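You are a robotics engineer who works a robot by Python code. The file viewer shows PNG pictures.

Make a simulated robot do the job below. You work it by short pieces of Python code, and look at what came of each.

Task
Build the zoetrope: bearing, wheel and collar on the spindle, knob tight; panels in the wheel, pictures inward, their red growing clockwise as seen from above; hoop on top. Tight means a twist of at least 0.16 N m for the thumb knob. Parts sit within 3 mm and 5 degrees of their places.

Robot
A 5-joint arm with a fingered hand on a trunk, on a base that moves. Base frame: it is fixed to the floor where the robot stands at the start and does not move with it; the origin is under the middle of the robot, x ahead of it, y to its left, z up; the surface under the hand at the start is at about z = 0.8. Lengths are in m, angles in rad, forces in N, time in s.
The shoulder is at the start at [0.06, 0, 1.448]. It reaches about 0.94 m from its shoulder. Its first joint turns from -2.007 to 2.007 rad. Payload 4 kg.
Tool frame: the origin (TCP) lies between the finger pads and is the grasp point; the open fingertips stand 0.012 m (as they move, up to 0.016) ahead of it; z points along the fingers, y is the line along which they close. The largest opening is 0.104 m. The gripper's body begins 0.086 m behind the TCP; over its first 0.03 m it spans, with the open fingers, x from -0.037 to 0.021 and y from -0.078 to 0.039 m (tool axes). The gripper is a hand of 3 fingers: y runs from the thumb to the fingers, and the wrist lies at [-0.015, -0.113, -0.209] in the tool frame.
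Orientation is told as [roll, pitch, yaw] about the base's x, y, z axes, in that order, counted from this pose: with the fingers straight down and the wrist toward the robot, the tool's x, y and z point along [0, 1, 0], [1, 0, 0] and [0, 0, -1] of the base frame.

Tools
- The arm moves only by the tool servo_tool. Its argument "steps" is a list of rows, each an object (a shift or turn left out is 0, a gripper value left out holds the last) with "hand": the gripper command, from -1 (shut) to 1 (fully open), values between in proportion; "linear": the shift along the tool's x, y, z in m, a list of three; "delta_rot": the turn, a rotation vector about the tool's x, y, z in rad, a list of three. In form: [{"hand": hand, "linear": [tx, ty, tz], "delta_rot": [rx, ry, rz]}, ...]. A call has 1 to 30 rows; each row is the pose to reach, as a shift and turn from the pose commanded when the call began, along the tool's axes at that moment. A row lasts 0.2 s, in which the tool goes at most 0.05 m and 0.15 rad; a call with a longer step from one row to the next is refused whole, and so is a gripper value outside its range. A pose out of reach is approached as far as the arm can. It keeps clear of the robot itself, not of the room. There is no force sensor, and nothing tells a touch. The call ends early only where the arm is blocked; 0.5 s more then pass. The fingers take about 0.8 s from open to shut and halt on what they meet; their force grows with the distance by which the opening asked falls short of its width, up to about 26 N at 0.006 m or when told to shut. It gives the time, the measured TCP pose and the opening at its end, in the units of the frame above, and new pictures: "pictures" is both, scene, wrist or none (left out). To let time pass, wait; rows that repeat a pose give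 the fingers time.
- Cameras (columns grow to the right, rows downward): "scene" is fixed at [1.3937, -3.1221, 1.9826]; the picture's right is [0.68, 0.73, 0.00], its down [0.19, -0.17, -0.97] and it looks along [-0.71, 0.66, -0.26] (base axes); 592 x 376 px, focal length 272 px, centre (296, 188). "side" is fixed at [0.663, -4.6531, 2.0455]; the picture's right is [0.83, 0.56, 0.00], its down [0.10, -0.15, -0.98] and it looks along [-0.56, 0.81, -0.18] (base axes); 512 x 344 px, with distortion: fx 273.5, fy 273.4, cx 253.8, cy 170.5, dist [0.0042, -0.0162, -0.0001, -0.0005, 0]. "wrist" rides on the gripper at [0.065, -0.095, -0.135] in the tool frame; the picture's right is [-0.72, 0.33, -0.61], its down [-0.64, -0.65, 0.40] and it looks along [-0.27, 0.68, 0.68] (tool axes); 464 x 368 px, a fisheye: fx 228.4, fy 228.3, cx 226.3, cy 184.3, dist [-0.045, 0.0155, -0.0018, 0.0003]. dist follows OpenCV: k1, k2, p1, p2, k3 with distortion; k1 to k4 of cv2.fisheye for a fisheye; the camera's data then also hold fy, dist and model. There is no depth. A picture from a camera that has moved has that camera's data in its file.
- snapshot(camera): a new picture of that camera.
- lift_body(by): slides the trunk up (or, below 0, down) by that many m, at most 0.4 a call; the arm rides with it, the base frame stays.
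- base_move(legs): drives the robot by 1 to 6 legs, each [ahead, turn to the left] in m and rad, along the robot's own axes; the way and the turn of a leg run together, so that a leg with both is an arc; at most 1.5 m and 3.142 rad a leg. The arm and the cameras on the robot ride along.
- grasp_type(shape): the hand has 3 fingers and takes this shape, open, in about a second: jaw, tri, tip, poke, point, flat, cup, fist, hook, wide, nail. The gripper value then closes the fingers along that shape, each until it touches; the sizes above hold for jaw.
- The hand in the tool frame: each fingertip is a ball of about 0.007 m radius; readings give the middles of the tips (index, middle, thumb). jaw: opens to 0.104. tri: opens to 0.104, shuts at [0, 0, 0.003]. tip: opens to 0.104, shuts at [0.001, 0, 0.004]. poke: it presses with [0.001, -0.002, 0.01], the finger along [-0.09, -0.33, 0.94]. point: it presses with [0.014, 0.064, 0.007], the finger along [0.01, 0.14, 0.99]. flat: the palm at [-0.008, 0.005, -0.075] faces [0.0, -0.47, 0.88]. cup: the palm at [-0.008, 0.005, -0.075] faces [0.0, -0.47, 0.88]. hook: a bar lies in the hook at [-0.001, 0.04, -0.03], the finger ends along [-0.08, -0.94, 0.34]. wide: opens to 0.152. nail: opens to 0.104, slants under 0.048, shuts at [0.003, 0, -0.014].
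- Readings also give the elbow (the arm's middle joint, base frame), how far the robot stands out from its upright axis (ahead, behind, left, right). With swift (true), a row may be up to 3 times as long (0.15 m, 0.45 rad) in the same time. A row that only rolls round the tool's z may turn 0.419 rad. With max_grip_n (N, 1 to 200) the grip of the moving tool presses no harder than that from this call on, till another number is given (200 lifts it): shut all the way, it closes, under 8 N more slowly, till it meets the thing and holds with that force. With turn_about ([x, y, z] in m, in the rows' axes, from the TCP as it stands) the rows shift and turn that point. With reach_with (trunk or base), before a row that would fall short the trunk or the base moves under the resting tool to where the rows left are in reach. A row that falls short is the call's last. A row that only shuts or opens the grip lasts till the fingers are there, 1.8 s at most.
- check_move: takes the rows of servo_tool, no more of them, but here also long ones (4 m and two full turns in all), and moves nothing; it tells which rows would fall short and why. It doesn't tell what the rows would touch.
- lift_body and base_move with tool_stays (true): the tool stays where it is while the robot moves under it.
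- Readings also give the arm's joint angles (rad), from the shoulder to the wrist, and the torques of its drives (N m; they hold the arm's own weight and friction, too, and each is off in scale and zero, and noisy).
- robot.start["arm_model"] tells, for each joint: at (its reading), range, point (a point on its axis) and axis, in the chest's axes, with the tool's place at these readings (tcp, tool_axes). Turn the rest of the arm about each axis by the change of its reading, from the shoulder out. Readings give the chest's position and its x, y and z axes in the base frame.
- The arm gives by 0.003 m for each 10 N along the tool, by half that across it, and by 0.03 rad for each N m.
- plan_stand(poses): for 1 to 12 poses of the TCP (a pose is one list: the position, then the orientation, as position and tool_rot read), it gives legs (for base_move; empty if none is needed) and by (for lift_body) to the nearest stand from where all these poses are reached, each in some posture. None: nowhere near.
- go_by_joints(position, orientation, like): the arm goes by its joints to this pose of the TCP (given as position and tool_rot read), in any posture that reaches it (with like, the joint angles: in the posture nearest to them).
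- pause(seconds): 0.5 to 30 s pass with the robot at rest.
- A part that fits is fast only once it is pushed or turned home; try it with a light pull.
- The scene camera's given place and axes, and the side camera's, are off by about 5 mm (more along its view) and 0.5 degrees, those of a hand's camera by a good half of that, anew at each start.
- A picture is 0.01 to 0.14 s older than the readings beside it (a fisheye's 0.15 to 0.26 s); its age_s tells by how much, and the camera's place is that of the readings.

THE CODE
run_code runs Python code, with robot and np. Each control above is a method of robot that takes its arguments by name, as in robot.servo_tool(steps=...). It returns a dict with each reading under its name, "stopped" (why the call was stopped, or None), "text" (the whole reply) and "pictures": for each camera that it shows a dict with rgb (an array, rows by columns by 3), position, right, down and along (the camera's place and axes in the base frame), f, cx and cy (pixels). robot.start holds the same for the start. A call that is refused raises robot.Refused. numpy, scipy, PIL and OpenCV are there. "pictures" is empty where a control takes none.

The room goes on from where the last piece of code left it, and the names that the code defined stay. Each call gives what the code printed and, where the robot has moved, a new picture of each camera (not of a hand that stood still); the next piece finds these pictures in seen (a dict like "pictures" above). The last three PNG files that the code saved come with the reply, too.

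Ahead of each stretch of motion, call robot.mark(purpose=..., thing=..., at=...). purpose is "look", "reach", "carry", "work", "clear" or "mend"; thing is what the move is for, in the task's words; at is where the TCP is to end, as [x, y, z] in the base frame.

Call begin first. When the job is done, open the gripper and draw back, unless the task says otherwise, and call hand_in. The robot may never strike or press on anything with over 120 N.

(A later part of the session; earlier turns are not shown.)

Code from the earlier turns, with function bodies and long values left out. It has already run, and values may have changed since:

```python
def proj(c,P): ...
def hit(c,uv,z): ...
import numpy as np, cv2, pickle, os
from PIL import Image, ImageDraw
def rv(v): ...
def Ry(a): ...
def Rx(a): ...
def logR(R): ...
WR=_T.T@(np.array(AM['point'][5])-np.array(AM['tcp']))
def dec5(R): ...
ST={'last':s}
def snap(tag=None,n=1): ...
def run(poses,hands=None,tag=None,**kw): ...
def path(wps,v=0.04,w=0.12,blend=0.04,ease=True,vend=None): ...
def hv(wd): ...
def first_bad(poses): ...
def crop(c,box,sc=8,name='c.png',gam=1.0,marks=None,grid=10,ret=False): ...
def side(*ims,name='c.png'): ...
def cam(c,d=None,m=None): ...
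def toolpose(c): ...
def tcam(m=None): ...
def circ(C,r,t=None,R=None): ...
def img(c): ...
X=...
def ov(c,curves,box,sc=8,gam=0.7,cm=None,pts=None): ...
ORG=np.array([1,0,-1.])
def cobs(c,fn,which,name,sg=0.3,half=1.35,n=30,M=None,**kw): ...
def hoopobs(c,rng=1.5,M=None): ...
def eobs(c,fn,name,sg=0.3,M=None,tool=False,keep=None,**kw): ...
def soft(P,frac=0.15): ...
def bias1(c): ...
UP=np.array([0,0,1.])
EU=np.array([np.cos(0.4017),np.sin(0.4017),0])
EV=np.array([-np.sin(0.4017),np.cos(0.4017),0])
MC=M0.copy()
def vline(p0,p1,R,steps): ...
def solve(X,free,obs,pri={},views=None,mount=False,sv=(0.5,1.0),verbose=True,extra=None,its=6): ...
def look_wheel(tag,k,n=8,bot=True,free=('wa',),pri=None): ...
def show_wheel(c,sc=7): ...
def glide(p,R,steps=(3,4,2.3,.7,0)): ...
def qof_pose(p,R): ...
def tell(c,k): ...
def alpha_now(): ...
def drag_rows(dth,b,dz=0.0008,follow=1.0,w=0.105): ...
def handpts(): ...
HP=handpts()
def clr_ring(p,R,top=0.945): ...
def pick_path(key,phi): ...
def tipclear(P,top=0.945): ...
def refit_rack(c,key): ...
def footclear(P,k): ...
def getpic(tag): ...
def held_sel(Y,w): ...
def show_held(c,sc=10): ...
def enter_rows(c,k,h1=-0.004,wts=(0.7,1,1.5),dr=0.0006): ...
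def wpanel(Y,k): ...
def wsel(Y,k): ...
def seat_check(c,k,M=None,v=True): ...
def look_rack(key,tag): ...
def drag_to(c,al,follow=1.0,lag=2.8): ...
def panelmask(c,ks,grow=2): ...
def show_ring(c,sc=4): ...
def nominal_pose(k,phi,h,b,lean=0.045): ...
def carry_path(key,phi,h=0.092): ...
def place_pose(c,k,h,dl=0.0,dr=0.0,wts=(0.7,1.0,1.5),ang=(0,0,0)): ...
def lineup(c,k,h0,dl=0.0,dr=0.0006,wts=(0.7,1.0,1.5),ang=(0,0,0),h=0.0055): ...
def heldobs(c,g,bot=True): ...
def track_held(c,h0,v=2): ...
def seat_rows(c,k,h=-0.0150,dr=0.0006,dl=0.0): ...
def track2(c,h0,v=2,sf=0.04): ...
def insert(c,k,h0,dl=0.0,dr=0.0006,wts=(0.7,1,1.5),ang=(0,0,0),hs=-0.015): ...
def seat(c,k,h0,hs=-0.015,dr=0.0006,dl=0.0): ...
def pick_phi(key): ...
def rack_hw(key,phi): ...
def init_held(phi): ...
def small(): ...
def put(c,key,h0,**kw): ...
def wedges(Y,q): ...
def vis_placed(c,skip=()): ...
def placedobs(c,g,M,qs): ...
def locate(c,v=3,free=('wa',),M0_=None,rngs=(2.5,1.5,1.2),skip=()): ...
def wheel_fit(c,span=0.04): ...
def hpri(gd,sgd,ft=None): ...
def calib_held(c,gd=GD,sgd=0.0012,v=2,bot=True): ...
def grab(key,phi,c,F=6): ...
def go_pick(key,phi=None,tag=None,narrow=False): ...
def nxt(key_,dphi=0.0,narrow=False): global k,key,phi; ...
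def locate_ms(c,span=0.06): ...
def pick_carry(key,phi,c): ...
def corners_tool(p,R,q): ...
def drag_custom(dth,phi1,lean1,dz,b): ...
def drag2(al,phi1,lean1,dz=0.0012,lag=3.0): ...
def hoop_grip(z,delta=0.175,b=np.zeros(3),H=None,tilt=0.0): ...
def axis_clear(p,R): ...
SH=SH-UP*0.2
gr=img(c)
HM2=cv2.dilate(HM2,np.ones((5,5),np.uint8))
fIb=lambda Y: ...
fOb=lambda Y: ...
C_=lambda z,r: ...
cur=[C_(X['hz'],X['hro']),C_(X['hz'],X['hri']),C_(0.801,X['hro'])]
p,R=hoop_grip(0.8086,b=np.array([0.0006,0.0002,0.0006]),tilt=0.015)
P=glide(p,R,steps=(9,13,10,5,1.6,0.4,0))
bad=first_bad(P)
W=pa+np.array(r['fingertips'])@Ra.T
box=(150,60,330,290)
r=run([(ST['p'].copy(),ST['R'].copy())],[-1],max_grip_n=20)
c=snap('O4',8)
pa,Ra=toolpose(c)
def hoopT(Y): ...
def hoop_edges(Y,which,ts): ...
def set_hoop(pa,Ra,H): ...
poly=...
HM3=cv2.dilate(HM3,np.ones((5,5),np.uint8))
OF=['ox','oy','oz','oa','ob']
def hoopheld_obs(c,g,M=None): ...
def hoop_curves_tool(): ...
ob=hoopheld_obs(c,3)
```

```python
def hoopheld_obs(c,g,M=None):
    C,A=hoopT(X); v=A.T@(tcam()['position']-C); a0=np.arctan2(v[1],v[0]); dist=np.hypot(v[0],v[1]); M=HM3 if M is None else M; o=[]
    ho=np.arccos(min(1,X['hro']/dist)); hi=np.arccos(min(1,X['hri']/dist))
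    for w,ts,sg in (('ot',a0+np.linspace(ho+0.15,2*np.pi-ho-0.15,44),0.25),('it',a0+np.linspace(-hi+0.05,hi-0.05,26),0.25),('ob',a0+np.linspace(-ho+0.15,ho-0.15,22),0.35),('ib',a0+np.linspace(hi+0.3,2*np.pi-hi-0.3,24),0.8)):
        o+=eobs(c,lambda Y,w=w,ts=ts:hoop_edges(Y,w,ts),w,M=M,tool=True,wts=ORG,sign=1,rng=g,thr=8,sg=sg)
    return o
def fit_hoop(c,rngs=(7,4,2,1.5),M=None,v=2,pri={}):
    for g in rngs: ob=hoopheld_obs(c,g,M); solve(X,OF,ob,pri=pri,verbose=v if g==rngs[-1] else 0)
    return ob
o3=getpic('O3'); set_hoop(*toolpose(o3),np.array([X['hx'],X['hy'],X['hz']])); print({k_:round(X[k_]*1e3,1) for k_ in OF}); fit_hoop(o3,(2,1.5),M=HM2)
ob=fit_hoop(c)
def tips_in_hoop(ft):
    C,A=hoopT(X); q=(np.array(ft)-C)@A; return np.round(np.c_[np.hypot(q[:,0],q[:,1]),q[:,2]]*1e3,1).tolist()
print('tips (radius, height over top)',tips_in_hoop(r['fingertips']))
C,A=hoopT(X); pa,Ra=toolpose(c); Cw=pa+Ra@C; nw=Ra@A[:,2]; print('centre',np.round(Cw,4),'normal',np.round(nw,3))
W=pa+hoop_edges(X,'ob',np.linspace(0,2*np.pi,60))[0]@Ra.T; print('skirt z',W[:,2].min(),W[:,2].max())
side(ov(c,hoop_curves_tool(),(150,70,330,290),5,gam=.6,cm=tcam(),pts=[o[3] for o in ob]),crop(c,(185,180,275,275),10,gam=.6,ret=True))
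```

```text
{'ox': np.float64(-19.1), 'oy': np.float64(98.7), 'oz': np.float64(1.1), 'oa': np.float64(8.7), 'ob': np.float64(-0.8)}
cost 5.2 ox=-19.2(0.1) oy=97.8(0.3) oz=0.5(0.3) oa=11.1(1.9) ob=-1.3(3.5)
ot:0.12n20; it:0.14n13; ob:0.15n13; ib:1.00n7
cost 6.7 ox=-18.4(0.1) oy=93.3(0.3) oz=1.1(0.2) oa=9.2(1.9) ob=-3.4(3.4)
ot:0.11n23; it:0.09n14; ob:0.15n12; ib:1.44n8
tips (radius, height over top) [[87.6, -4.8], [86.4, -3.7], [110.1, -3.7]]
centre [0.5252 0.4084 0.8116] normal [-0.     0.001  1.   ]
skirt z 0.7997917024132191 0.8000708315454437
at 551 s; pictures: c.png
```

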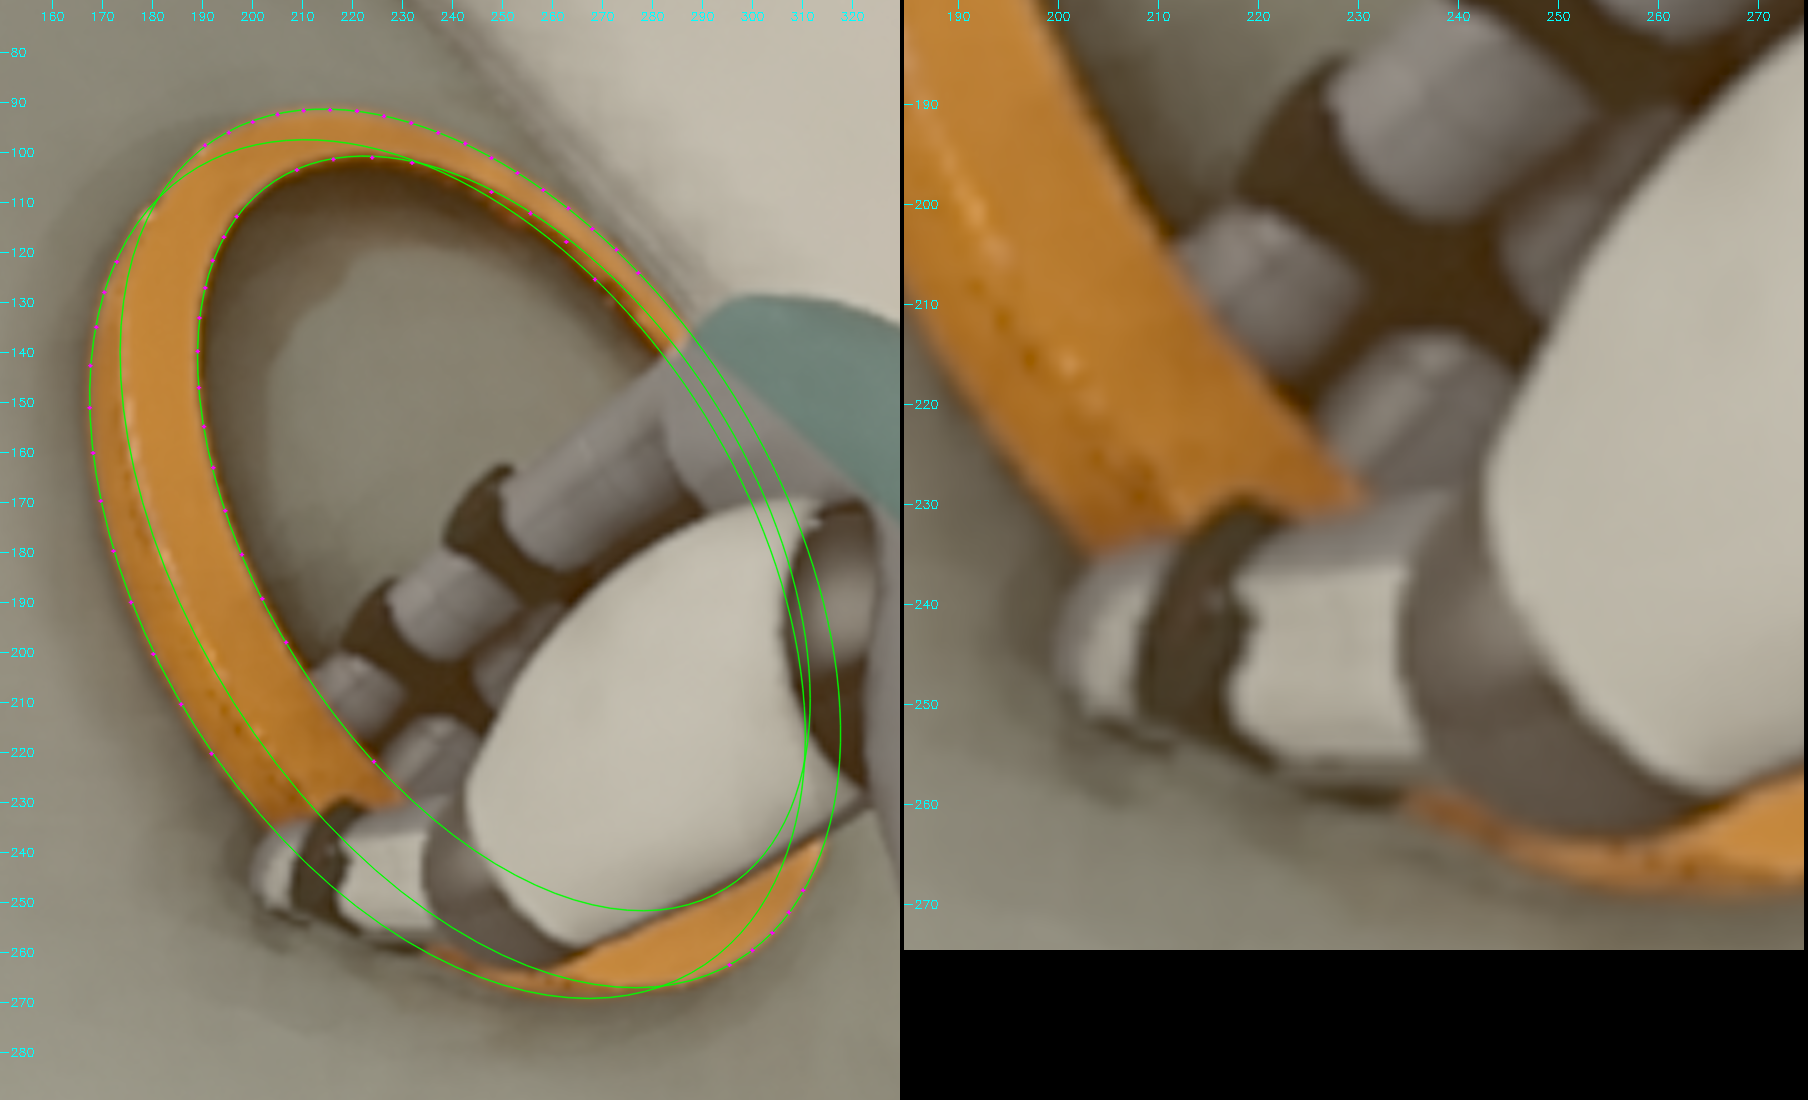

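```python
robot.mark(purpose='carry',thing='hoop',at=[0.213,0.168,0.948])
p0,R0_=ST['p'].copy(),ST['R'].copy()
r=run(vline(p0,p0+UP*0.032,R0_,[3,7,10,8,3.4,0.6,0])); print(r['stopped'],r['grip_width'],r['fingertips'],r['joint torques'],r['position'])
c=snap('O5',8); c['d']=getpic('O3')['d'].copy(); cam(c)
ob=fit_hoop(c,(9,6,4,2,1.5))
def hoop_world(c):
    C,A=hoopT(X); pa,Ra=toolpose(c); W=pa+hoop_edges(X,'ob',np.linspace(0,2*np.pi,60))[0]@Ra.T
    print('centre',np.round(pa+Ra@C,4),'normal',np.round(Ra@A[:,2],3),'skirt z %.4f..%.4f'%(W[:,2].min(),W[:,2].max()),'tips',tips_in_hoop(c['read']['fingertips']))
hoop_world(c)
side(ov(c,hoop_curves_tool(),(140,70,330,290),4,gam=.6,cm=tcam(),pts=[o[3] for o in ob]))
```

```text
None 0.0 [[0.009, 0.0011, 0.0021], [-0.0111, 0.0033, 0.0033], [-0.001, 0.0013, 0.0005]] [-0.02, -22.8, -0.63, -8.66, -0.02, -0.76, 0.07] [0.4355, 0.3763, 0.8421]
cost 10.5 ox=33.4(0.3) oy=94.1(0.7) oz=-1.1(0.7) oa=284.1(2.0) ob=-138.4(2.2)
ot:0.40n27; it:0.14n15; ob:0.20n13; ib:0.58n15
centre [0.4999 0.4535 0.8438] normal [0.16  0.256 0.953] skirt z 0.8006..0.8648 tips [[90.6, -32.3], [94.8, -35.6], [93.7, -32.1]]
at 553 s; pictures: scene, wrist, side, c.png
```

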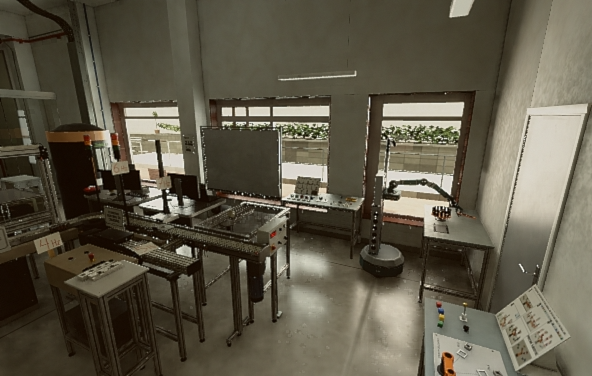

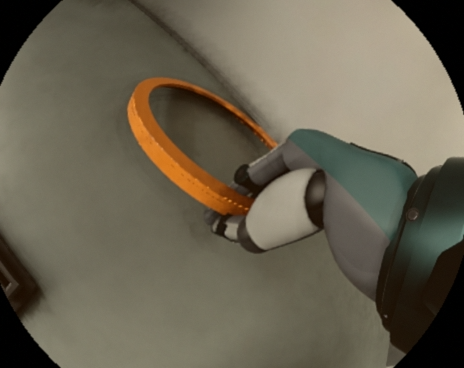

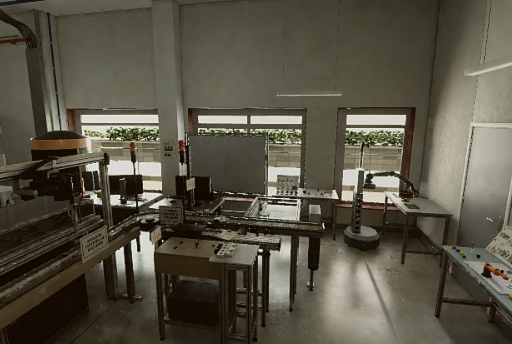

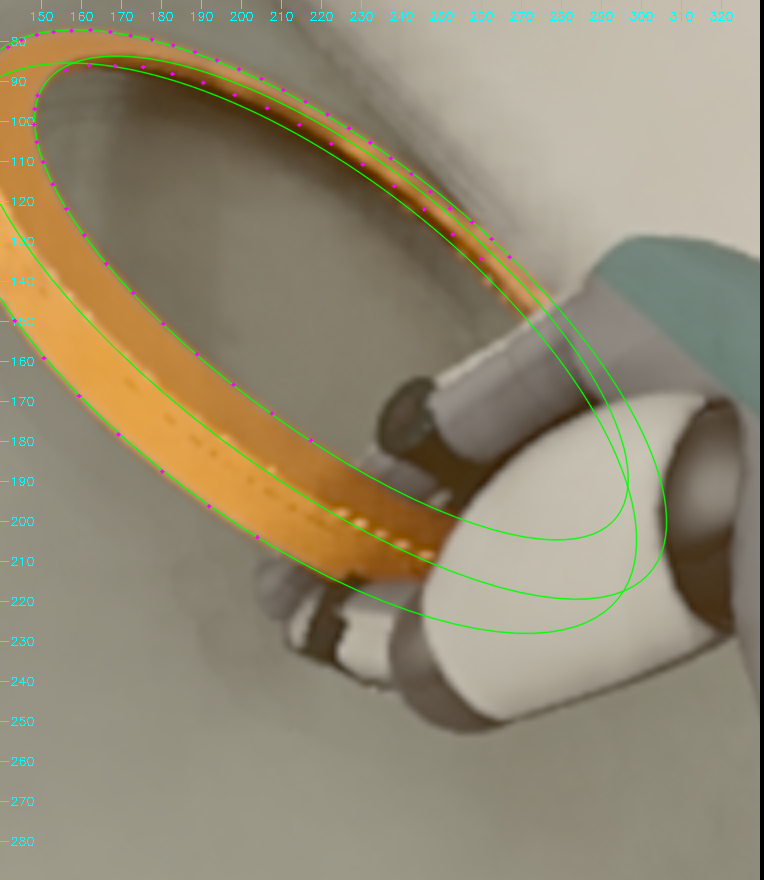

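```python
c=snap('O6',24); c['d']=getpic('O3')['d'].copy(); cam(c)
X.update(hro0=X['hro'],hri0=X['hri'])
HM4=np.zeros_like(MC); poly=np.array([(202,208),(226,208),(244,212),(250,196),(228,184),(236,160),(292,126),(464,150),(464,368),(380,368),(326,230),(258,256),(210,240)],np.int32); cv2.fillPoly(HM4,[poly],1); HM4=cv2.dilate(HM4,np.ones((5,5),np.uint8))
ob=fit_hoop(c,(2,1.5),M=HM4); hoop_world(c)
a=crop(c,(120,70,285,160),9,gam=.55,ret=True); b=crop(c,(120,140,285,230),9,gam=.9,ret=True); Image.fromarray(np.vstack([a,b])).save('c.png')
# unrolled outer wall of the near side and inner wall of the far side
C,A=hoopT(X); v=A.T@(tcam()['position']-C); a0=np.arctan2(v[1],v[0])
def unroll(c,r_,ts,zs):
    P=C+(np.stack([r_*np.cos(ts)[None,:]+0*zs[:,None],r_*np.sin(ts)[None,:]+0*zs[:,None],zs[:,None]+0*ts[None,:]],-1))@A.T; uv=proj(tcam(),P).astype(np.float32)
    return cv2.remap(img(c),uv[...,0],uv[...,1],cv2.INTER_CUBIC)
zs=np.arange(0.006,-0.018,-0.0001)
U=unroll(c,X['hro'],a0+np.linspace(-0.7,0.7,1400),zs); V=unroll(c,X['hri'],a0+np.pi+np.linspace(-0.9,0.9,1400),zs)
im=np.clip(np.vstack([U,V*1.3]),0,255).astype(np.uint8).copy()
for o_ in (0,len(zs)):
    for z in (0,3,6,9,12): cv2.line(im,(0,o_+60+z*10),(20,o_+60+z*10),(0,255,255),1); cv2.putText(im,str(z),(24,o_+64+z*10),0,.4,(0,255,255),1)
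Image.fromarray(im).save('d.png')
```

```text
cost 10.3 ox=33.4(0.3) oy=94.1(0.7) oz=-1.2(0.7) oa=284.1(2.0) ob=-138.5(2.2)
ot:0.40n27; it:0.14n15; ob:0.20n13; ib:0.59n15
centre [0.4999 0.4535 0.8439] normal [0.159 0.256 0.953] skirt z 0.8007..0.8648 tips [[90.6, -32.3], [94.7, -35.6], [93.6, -32.1]]
at 553 s; pictures: c.png, d.png
```

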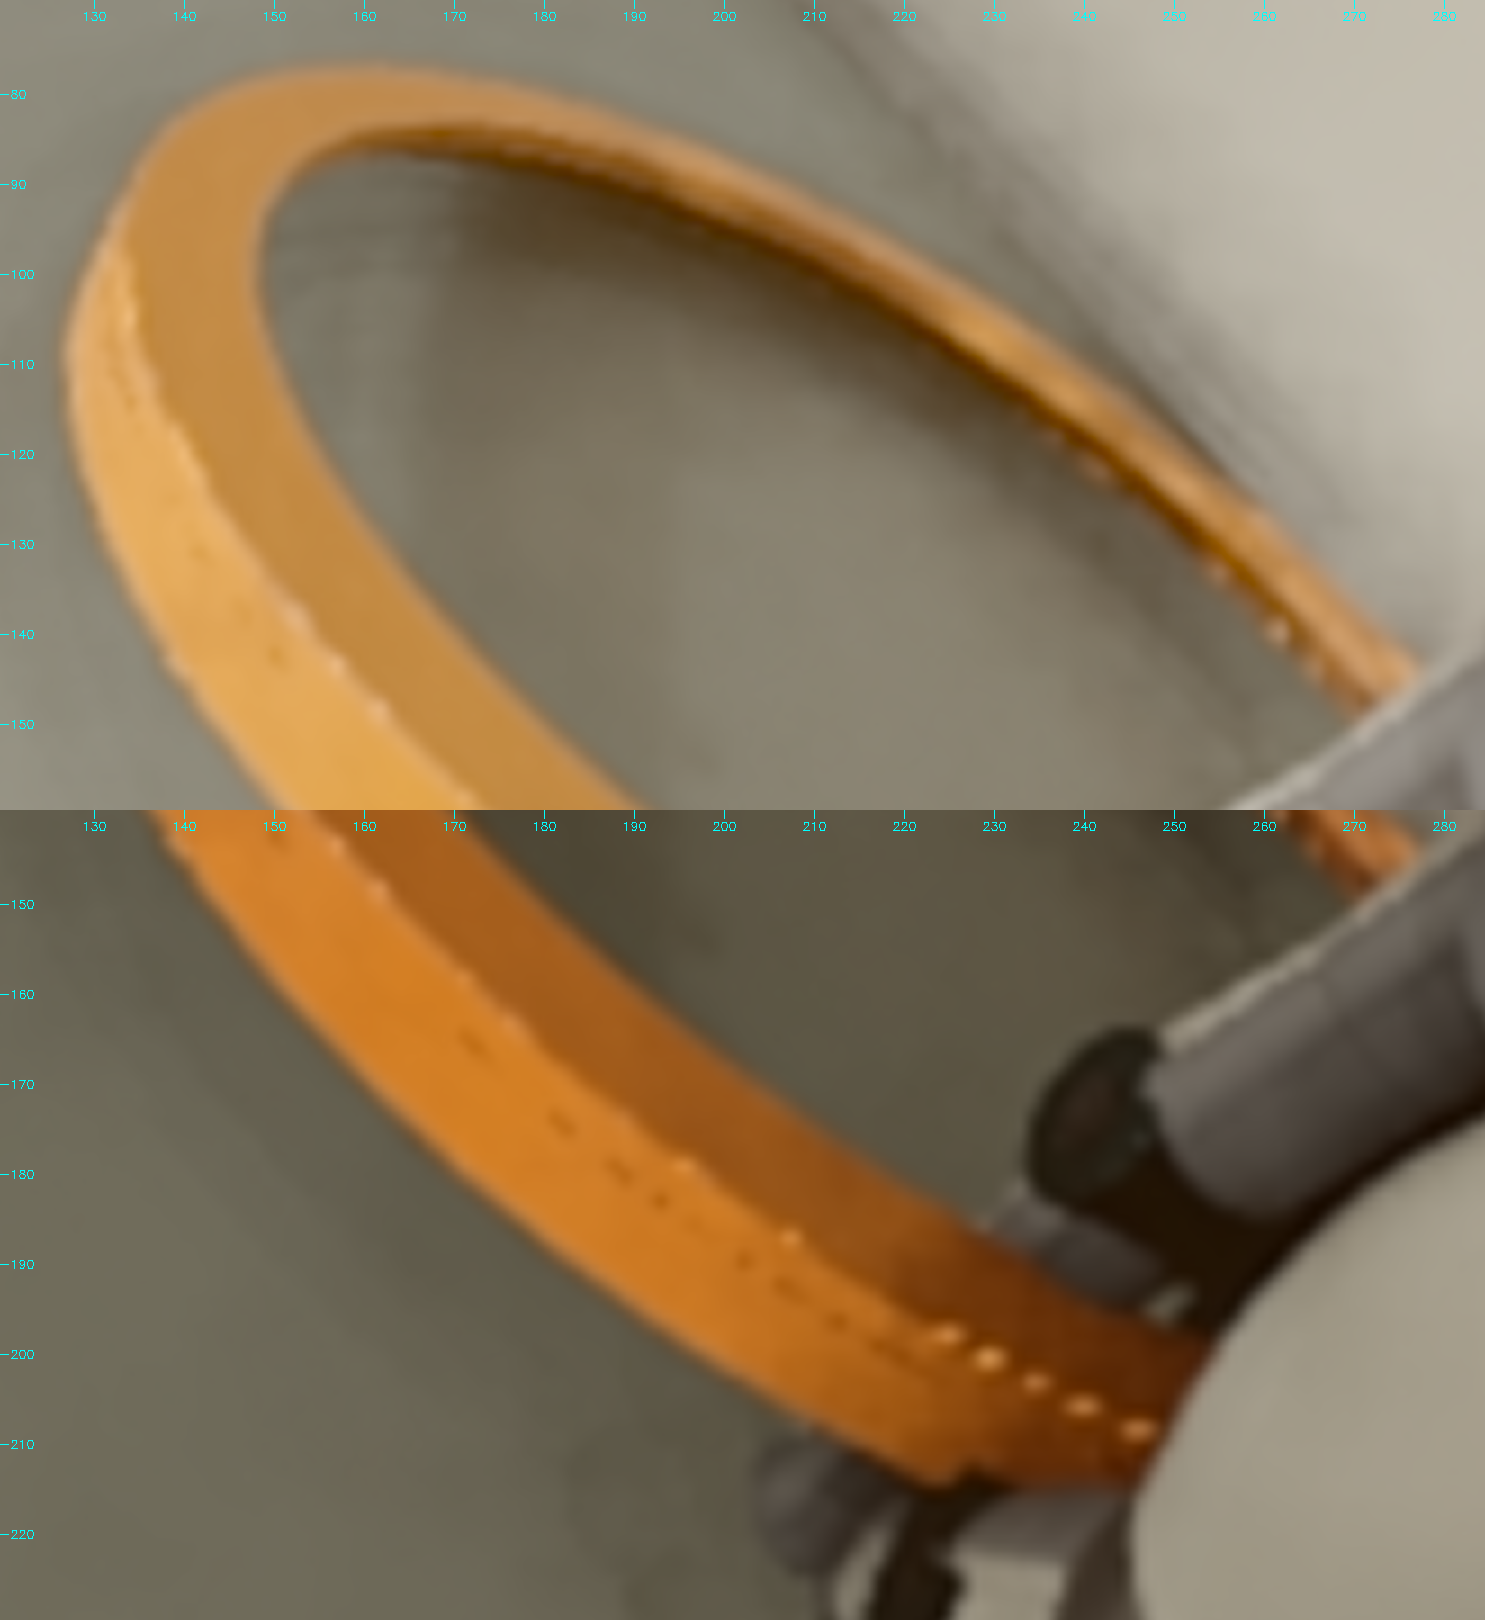

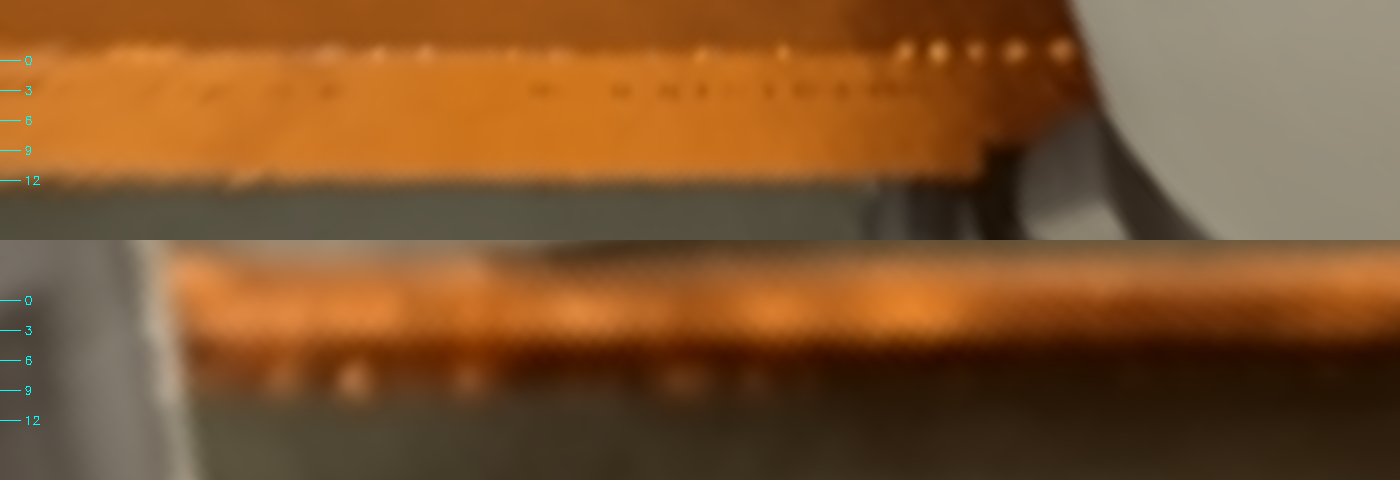

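```python
for H in ([0.503,0.456],[0.494,0.469],[0.485,0.483]):
    for t in (0.1,0.155):
        p,R=hoop_grip(0.8098,0.0,H=np.array(H),tilt=t); w=p+R@WR; W=p+HP[:,:3]@R.T
        print(H,t,np.round(p,4),np.round(dec5(R),3),'axis',axis_clear(p,R),'reach %.3f'%np.linalg.norm(w-SH),'camera',np.round(W[12],3),'ring %.0f'%(clr_ring(p,R)*1e3))
# table's back edge from the picture O1
o1=getpic('O1'); 
for uv in ((120,80),(150,118),(180,160),(270,255),(310,297)):
    P_=hit(cam(o1),np.array(uv,float),0.801); print(np.round(P_,3),'u %.3f v %.3f'%((P_[:2]-[X['sx'],X['sy']])@EU[:2],(P_[:2]-[X['sx'],X['sy']])@EV[:2]))
print(np.round(ST['p'],4),np.round(dec5(ST['R']),3))
```

```text
[0.503, 0.456] 0.1 [0.4194 0.4028 0.8134] [ 0.581  0.1   -0.   ] axis (56, 45) reach 0.650 camera [0.293 0.398 0.938] ring 15
[0.503, 0.456] 0.155 [0.4192 0.4027 0.8134] [ 0.581  0.155 -0.   ] axis (47, 43) reach 0.641 camera [0.288 0.394 0.932] ring 6
[0.494, 0.469] 0.1 [0.4114 0.4143 0.8134] [ 0.6  0.1 -0. ] axis (63, 42) reach 0.650 camera [0.286 0.407 0.938] ring 19
[0.494, 0.469] 0.155 [0.4112 0.4142 0.8134] [ 0.6    0.155 -0.   ] axis (54, 38) reach 0.641 camera [0.28  0.403 0.932] ring 9
[0.485, 0.483] 0.1 [0.4035 0.4267 0.8134] [ 0.619  0.1   -0.   ] axis (71, 37) reach 0.651 camera [0.278 0.417 0.938] ring 24
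[0.485, 0.483] 0.155 [0.4033 0.4266 0.8134] [ 0.619  0.155 -0.   ] axis (63, 33) reach 0.642 camera [0.272 0.413 0.932] ring 15
[0.553 0.794 0.801] u 0.462 v 0.458
[0.597 0.662 0.801] u 0.451 v 0.319
[0.628 0.54  0.801] u 0.432 v 0.195
[0.754 0.241 0.801] u 0.430 v -0.129
[0.831 0.042 0.801] u 0.424 v -0.343
[0.4365 0.3766 0.8436] [ 0.54   0.015 -0.   ]
at 553 s; pictures: none, as the robot has not moved
```

```python
p,R=hoop_grip(0.8108,0.0,H=np.array([0.485,0.483]),tilt=0.155); _,t1,r1=dec5(R)
robot.mark(purpose='mend',thing='hoop',at=[float(v) for v in p])
P=soft(path([(p,t1,r1)],v=0.018,w=0.05)); print(len(P),min(axis_clear(*q)[0] for q in P),min(clr_ring(*q) for q in P),[round(q[0][2],3) for q in P])
assert min(axis_clear(*q)[0] for q in P)>55
r=run(P); print(r['stopped'],r['position'],r['joint torques'],r['fingertips'])
c=snap('O7',8); c['d']=getpic('O3')['d'].copy(); cam(c)
best=None
for ox in (0.033,0.015,0.0):
    X.update(ox=ox,oy=0.094,oz=-0.0,oa=0.3,ob=-0.14*ox/0.033); ob=fit_hoop(c,(12,9,6,4,2,1.5),M=HM4,v=0); n=sum(len(o[3]) for o in ob)
    if best is None or n>best[0]: best=(n,{k_:X[k_] for k_ in OF})
X.update(best[1]); ob=fit_hoop(c,(2,1.5),M=HM4); hoop_world(c)
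side(ov(c,hoop_curves_tool(),(110,50,340,290),4,gam=.6,cm=tcam(),pts=[o[3] for o in ob]))
```

```text
6 63 0.01561260034362779 [np.float64(0.84), np.float64(0.833), np.float64(0.825), np.float64(0.818), np.float64(0.815), np.float64(0.814)]
None [0.4035, 0.4268, 0.8133] [-0.45, -22.52, -0.81, -7.62, 0.08, -1.09, 0.04] [[0.0054, 0.0015, 0.0018], [-0.011, 0.0012, 0.0022], [-0.0014, 0.0023, -0.0012]]
cost 8.2 ox=35.2(0.3) oy=94.9(0.7) oz=-5.9(0.6) oa=233.1(2.0) ob=-182.3(2.2)
ot:0.23n28; it:0.14n15; ob:0.21n13; ib:1.00n12
centre [0.4579 0.5092 0.8334] normal [-0.038  0.194  0.98 ] skirt z 0.8009..0.8429 tips [[92.2, -34.0], [97.8, -37.4], [94.3, -32.2]]
at 555 s; pictures: scene, wrist, side, c.png
```

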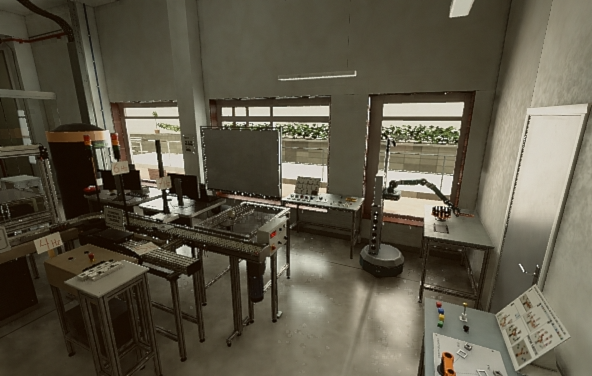

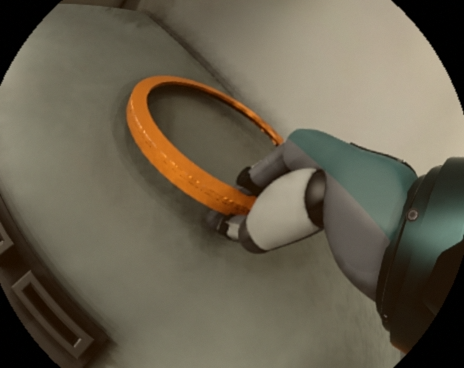

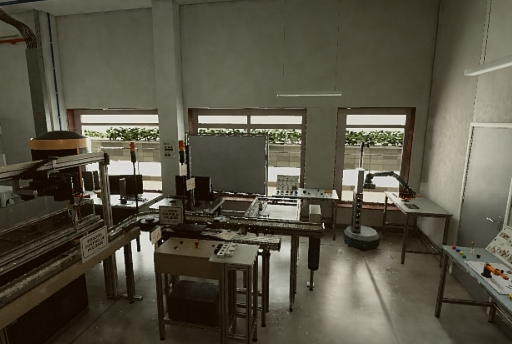

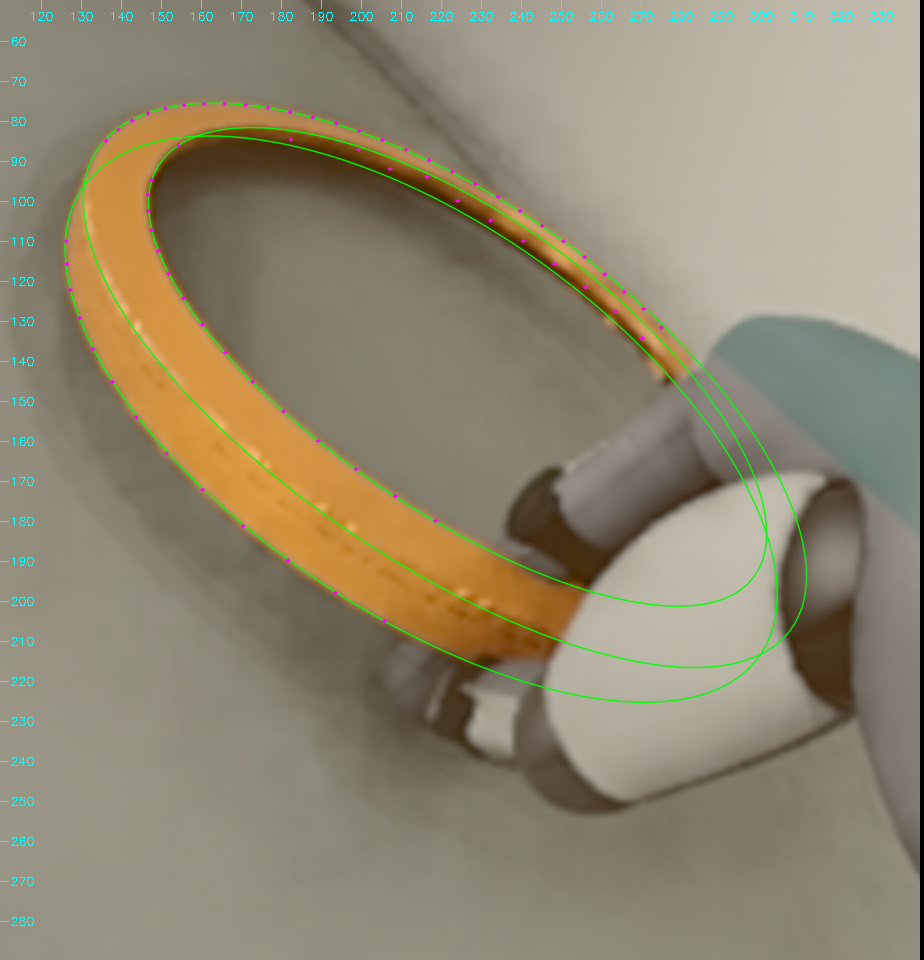

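```python
q=(ST['p'].copy(),ST['R'].copy())
r=run([q]*6,[hv(w) for w in (0.004,0.008,0.012,0.017,0.022,0.028)],max_grip_n=12); print(r['stopped'],r['position'],r['joint torques'],r['fingertips'],r['clock'])
c=snap('O8',8); c['d']=getpic('O3')['d'].copy(); cam(c); pa,Ra=toolpose(c)
set_hoop(pa,Ra,np.array([0.459,0.511,0.812])); ob=fit_hoop(c,(12,9,6,4,2,1.5),M=HM2); hoop_world(c)
side(ov(c,hoop_curves_tool(),(110,50,340,290),4,gam=.6,cm=tcam(),pts=[o[3] for o in ob]))
```

```text
None [0.4028, 0.4278, 0.815] [-0.37, -19.83, -0.88, -6.21, 0.03, -0.08, -0.06] [[0.0064, 0.021, 0.0041], [-0.0102, 0.0209, 0.0034], [0.0, -0.0243, 0.0032]] 557.4
cost 5.6 ox=30.7(0.2) oy=90.7(0.5) oz=16.3(0.6) oa=153.0(2.4) ob=-2.4(2.6)
ot:0.10n26; it:0.10n19; ob:0.15n15; ib:1.27n10
centre [0.46   0.5052 0.8125] normal [ 0.001 -0.     1.   ] skirt z 0.8007..0.8009 tips [[74.8, 1.4], [81.9, 2.0], [119.6, -4.6]]
at 557 s; pictures: scene, wrist, side, c.png
```

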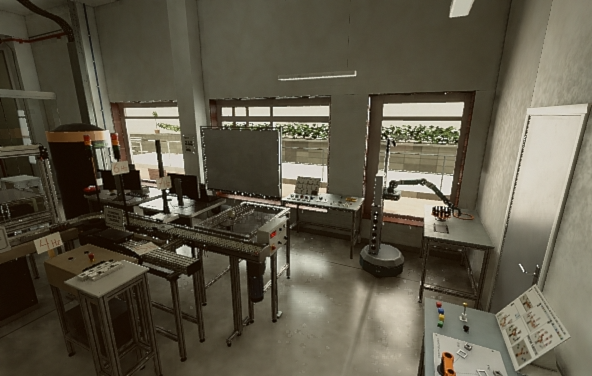

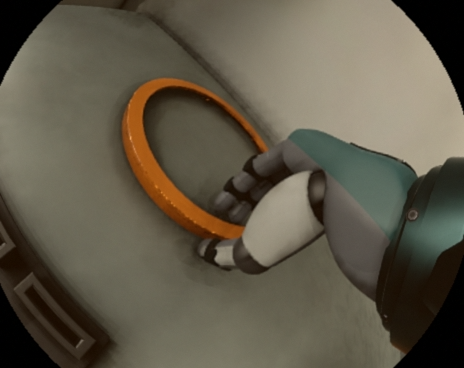

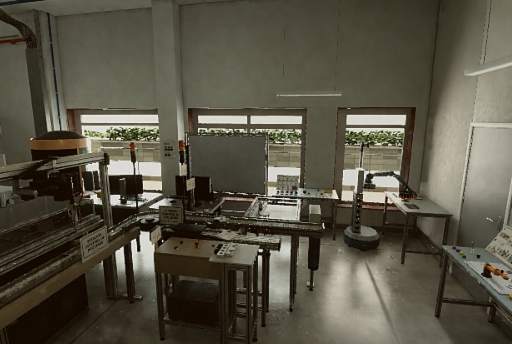

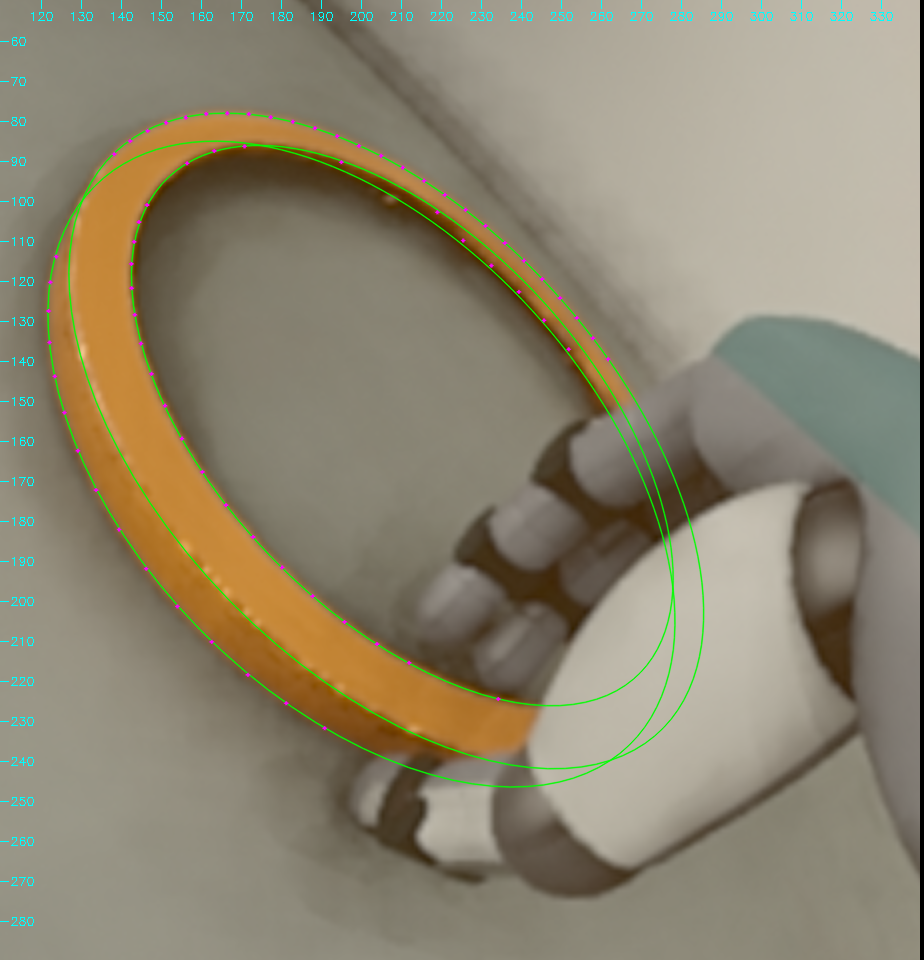

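```python
pa,Ra=toolpose(c); Hn=(pa+Ra@hoopT(X)[0]); X.update(hx=Hn[0],hy=Hn[1]); b=pa-ST['p']; print('bias',np.round(b*1e3,1))
b=np.array([b[0],b[1],-0.0003])
p,R=hoop_grip(0.8142-0.0036,-0.005,b=b,tilt=0.13); print(np.round(p-ST['p'],4),np.round(dec5(R),3),axis_clear(p,R),np.linalg.norm(p+R@WR-SH))
p0,R0_=ST['p'].copy(),ST['R'].copy(); out=(p0+p)/2-np.r_[Hn[:2],0]; out[2]=0; out/=np.linalg.norm(out)
P=[(p0+(p-p0)*u+UP*h+out*0.0014*4*u*(1-u),R0_@rv(logR(R0_.T@R)*u)) for u,h in ((0.12,0.003),(0.45,0.0035),(0.78,0.003),(0.96,0.0015),(1,0.0003),(1,0),(1,0))]
r=run(P,[None,None,None,hv(0.022),None,None,None]); print(r['stopped'],r['position'],r['joint torques'],r['fingertips'])
c=snap('O9',8); c['d']=getpic('O3')['d'].copy(); cam(c); pa,Ra=toolpose(c)
set_hoop(pa,Ra,Hn); ob=fit_hoop(c,(6,4,2,1.5),M=HM2); hoop_world(c)
print('closed tips would be',tips_in_hoop([[0.006,0.0095,0.0042],[-0.011,0.0095,0.0042],[0,-0.0145,0.0035]]))
side(ov(c,hoop_curves_tool(),(130,50,340,290),4,gam=.6,cm=tcam(),pts=[o[3] for o in ob]))
```

```text
bias [-0.4  0.1  0.3]
[-0.022   0.0188  0.0001] [ 0.656  0.13  -0.   ] (80, 31) 0.6397462640700516
None [0.3803, 0.4445, 0.8137] [0.19, -20.29, -0.41, -7.05, 0.02, -0.57, -0.01] [[0.0058, 0.0175, 0.0039], [-0.011, 0.018, 0.0039], [-0.0003, -0.0183, 0.0017]]
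cost 5.8 ox=-1.2(0.2) oy=98.4(0.8) oz=13.8(0.8) oa=128.1(2.8) ob=-4.7(3.4)
ot:0.08n21; it:0.08n16; ob:0.15n14; ib:1.33n9
centre [0.4597 0.5042 0.8128] normal [0.    0.002 1.   ] skirt z 0.8009..0.8013 tips [[81.8, -0.5], [81.6, -0.5], [117.3, -2.9]]
closed tips would be [[89.7, -1.8], [89.9, -1.9], [113.3, -4.2]]
at 559 s; pictures: scene, wrist, side, c.png
```

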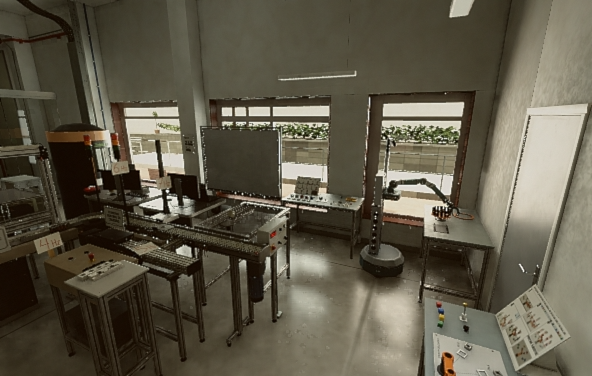

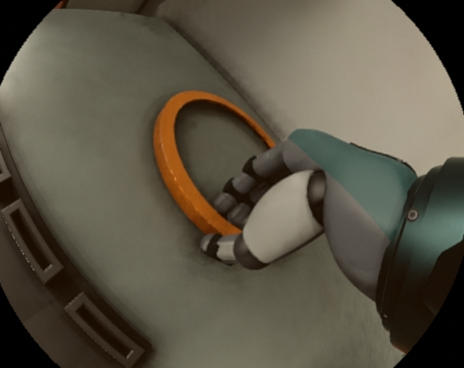

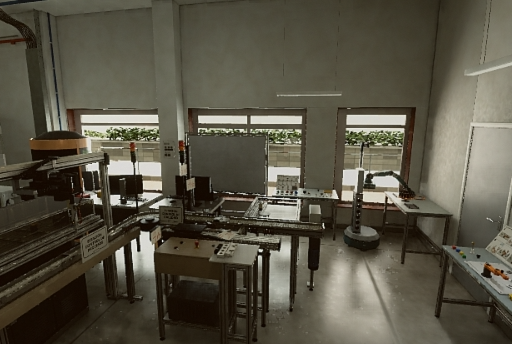

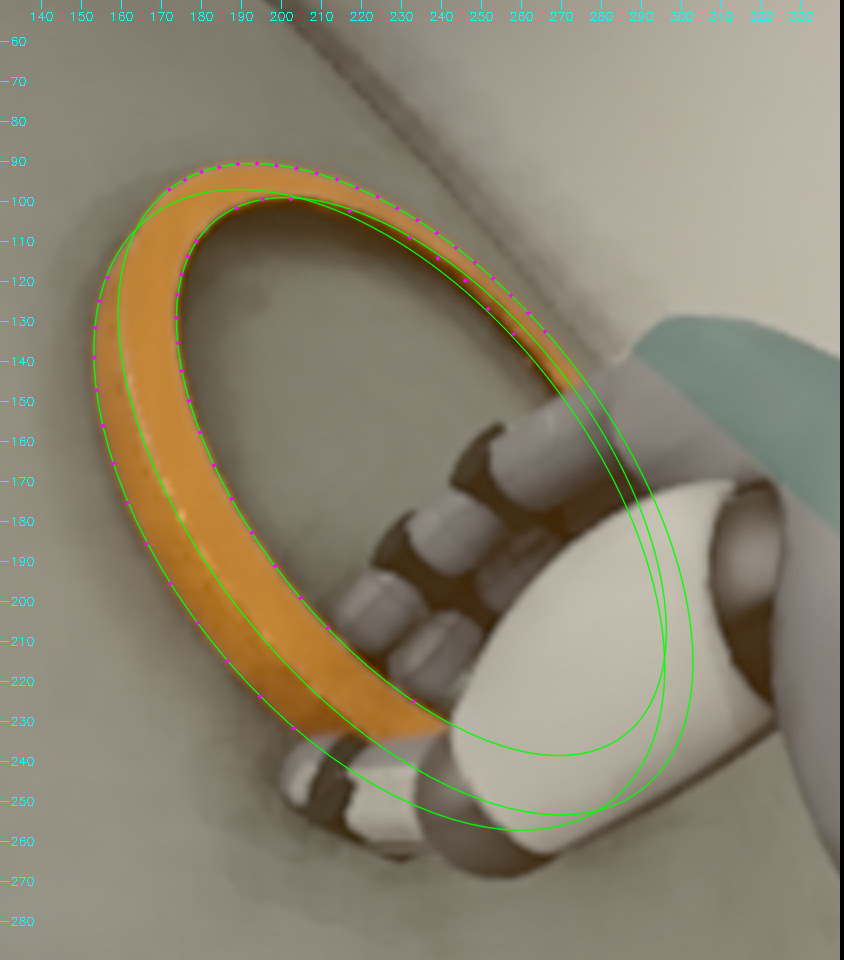

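```python
r=run([(ST['p'].copy(),ST['R'].copy())],[-1],max_grip_n=12); print(r['stopped'],r['grip_width'],r['fingertips'],r['joint torques'],r['position'],r['clock'])
c=snap('O10',8); c['d']=getpic('O3')['d'].copy(); cam(c); ob=fit_hoop(c,(6,4,2,1.5),M=HM3); hoop_world(c)
side(ov(c,hoop_curves_tool(),(130,50,340,290),4,gam=.6,cm=tcam(),pts=[o[3] for o in ob]),crop(c,(185,180,275,275),10,gam=.6,ret=True))
```

```text
None 0.0118 [[0.0057, 0.0118, 0.0038], [-0.0117, 0.0129, 0.0048], [0.0, -0.0103, 0.0019]] [-0.18, -21.57, -0.66, -8.47, -0.01, -0.92, -0.08] [0.3799, 0.4442, 0.8132] 560.6
cost 5.5 ox=-1.3(0.2) oy=98.4(0.9) oz=13.0(0.8) oa=127.2(2.8) ob=-4.7(3.5)
ot:0.11n21; it:0.12n14; ob:0.12n13; ib:1.19n8
centre [0.4596 0.5038 0.813 ] normal [-0.001  0.001  1.   ] skirt z 0.8011..0.8014 tips [[87.4, -1.8], [86.5, -2.8], [109.3, -2.8]]
at 561 s; pictures: scene, wrist, side, c.png
```

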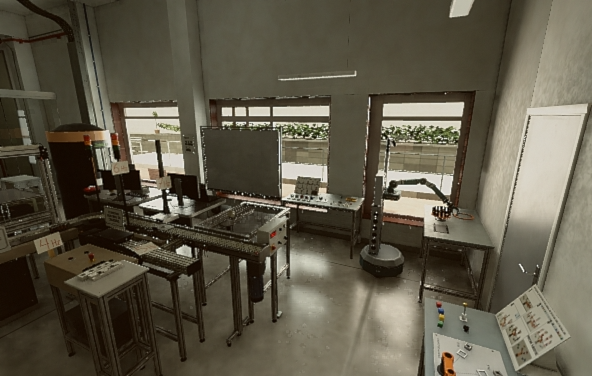

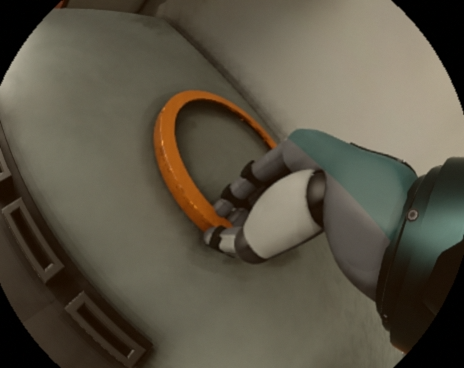

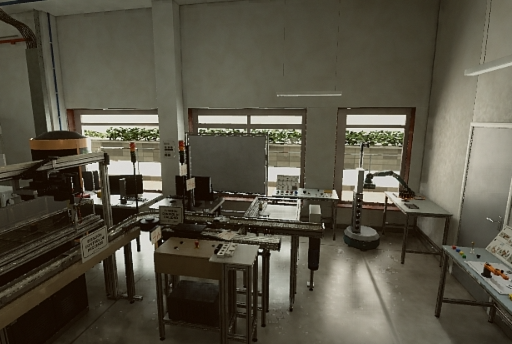

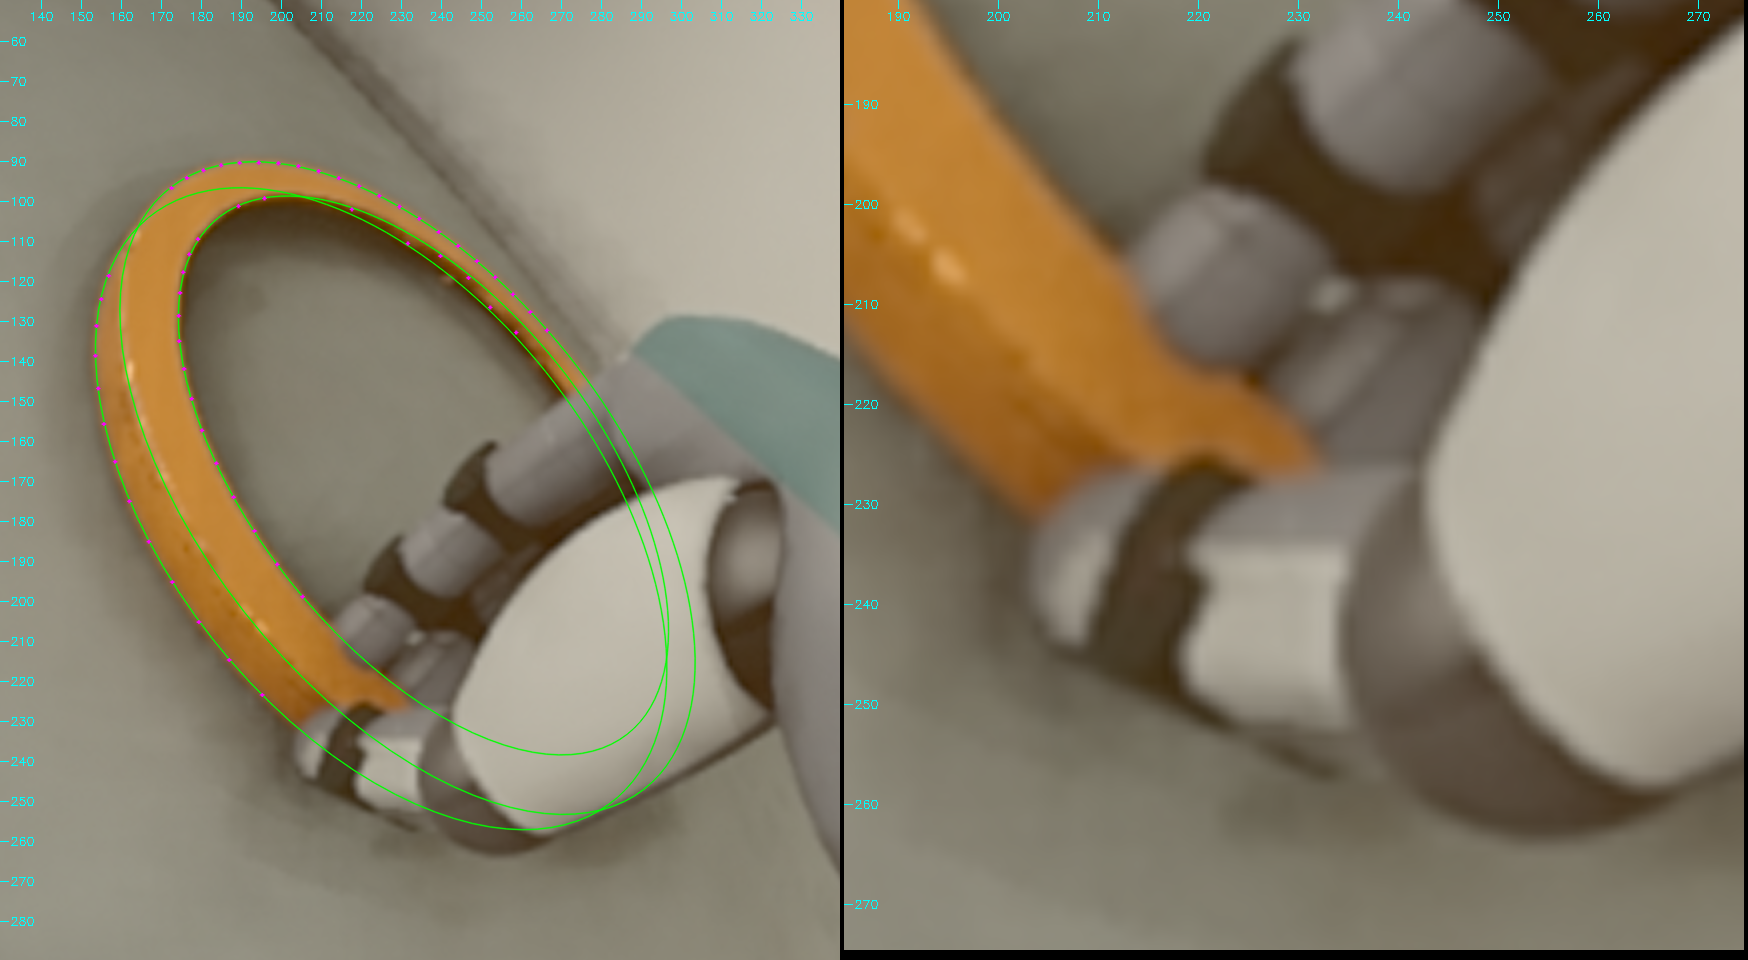

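```python
robot.mark(purpose='carry',thing='hoop',at=[0.213,0.168,0.948])
p0,R0_=ST['p'].copy(),ST['R'].copy()
r=run(vline(p0,p0+UP*0.013,R0_,[2.5,4.5,4,1.7,0.3,0])); print(r['stopped'],r['grip_width'],r['fingertips'],r['joint torques'],r['position'],r['clock'])
c=snap('O11',8); c['d']=getpic('O3')['d'].copy(); cam(c); ob=fit_hoop(c,(12,9,6,4,2,1.5),M=HM3); hoop_world(c)
side(ov(c,hoop_curves_tool(),(130,50,340,290),4,gam=.6,cm=tcam(),pts=[o[3] for o in ob]),crop(c,(185,180,275,275),10,gam=.6,ret=True))
```

```text
None 0.0109 [[0.0057, 0.0118, 0.0038], [-0.0117, 0.0129, 0.0048], [0.0001, -0.0116, 0.0016]] [-0.28, -22.46, -0.56, -8.55, 0.0, -0.94, 0.0] [0.3814, 0.4448, 0.8274] 561.9
cost 6.7 ox=0.2(0.2) oy=96.4(0.9) oz=18.3(0.9) oa=190.4(2.7) ob=0.2(3.4)
ot:0.12n21; it:0.09n14; ob:0.17n13; ib:1.38n11
centre [0.4583 0.5051 0.8206] normal [0.053 0.037 0.998] skirt z 0.8021..0.8157 tips [[86.0, -1.7], [85.4, -2.5], [109.2, -4.0]]
at 562 s; pictures: scene, wrist, side, c.png
```

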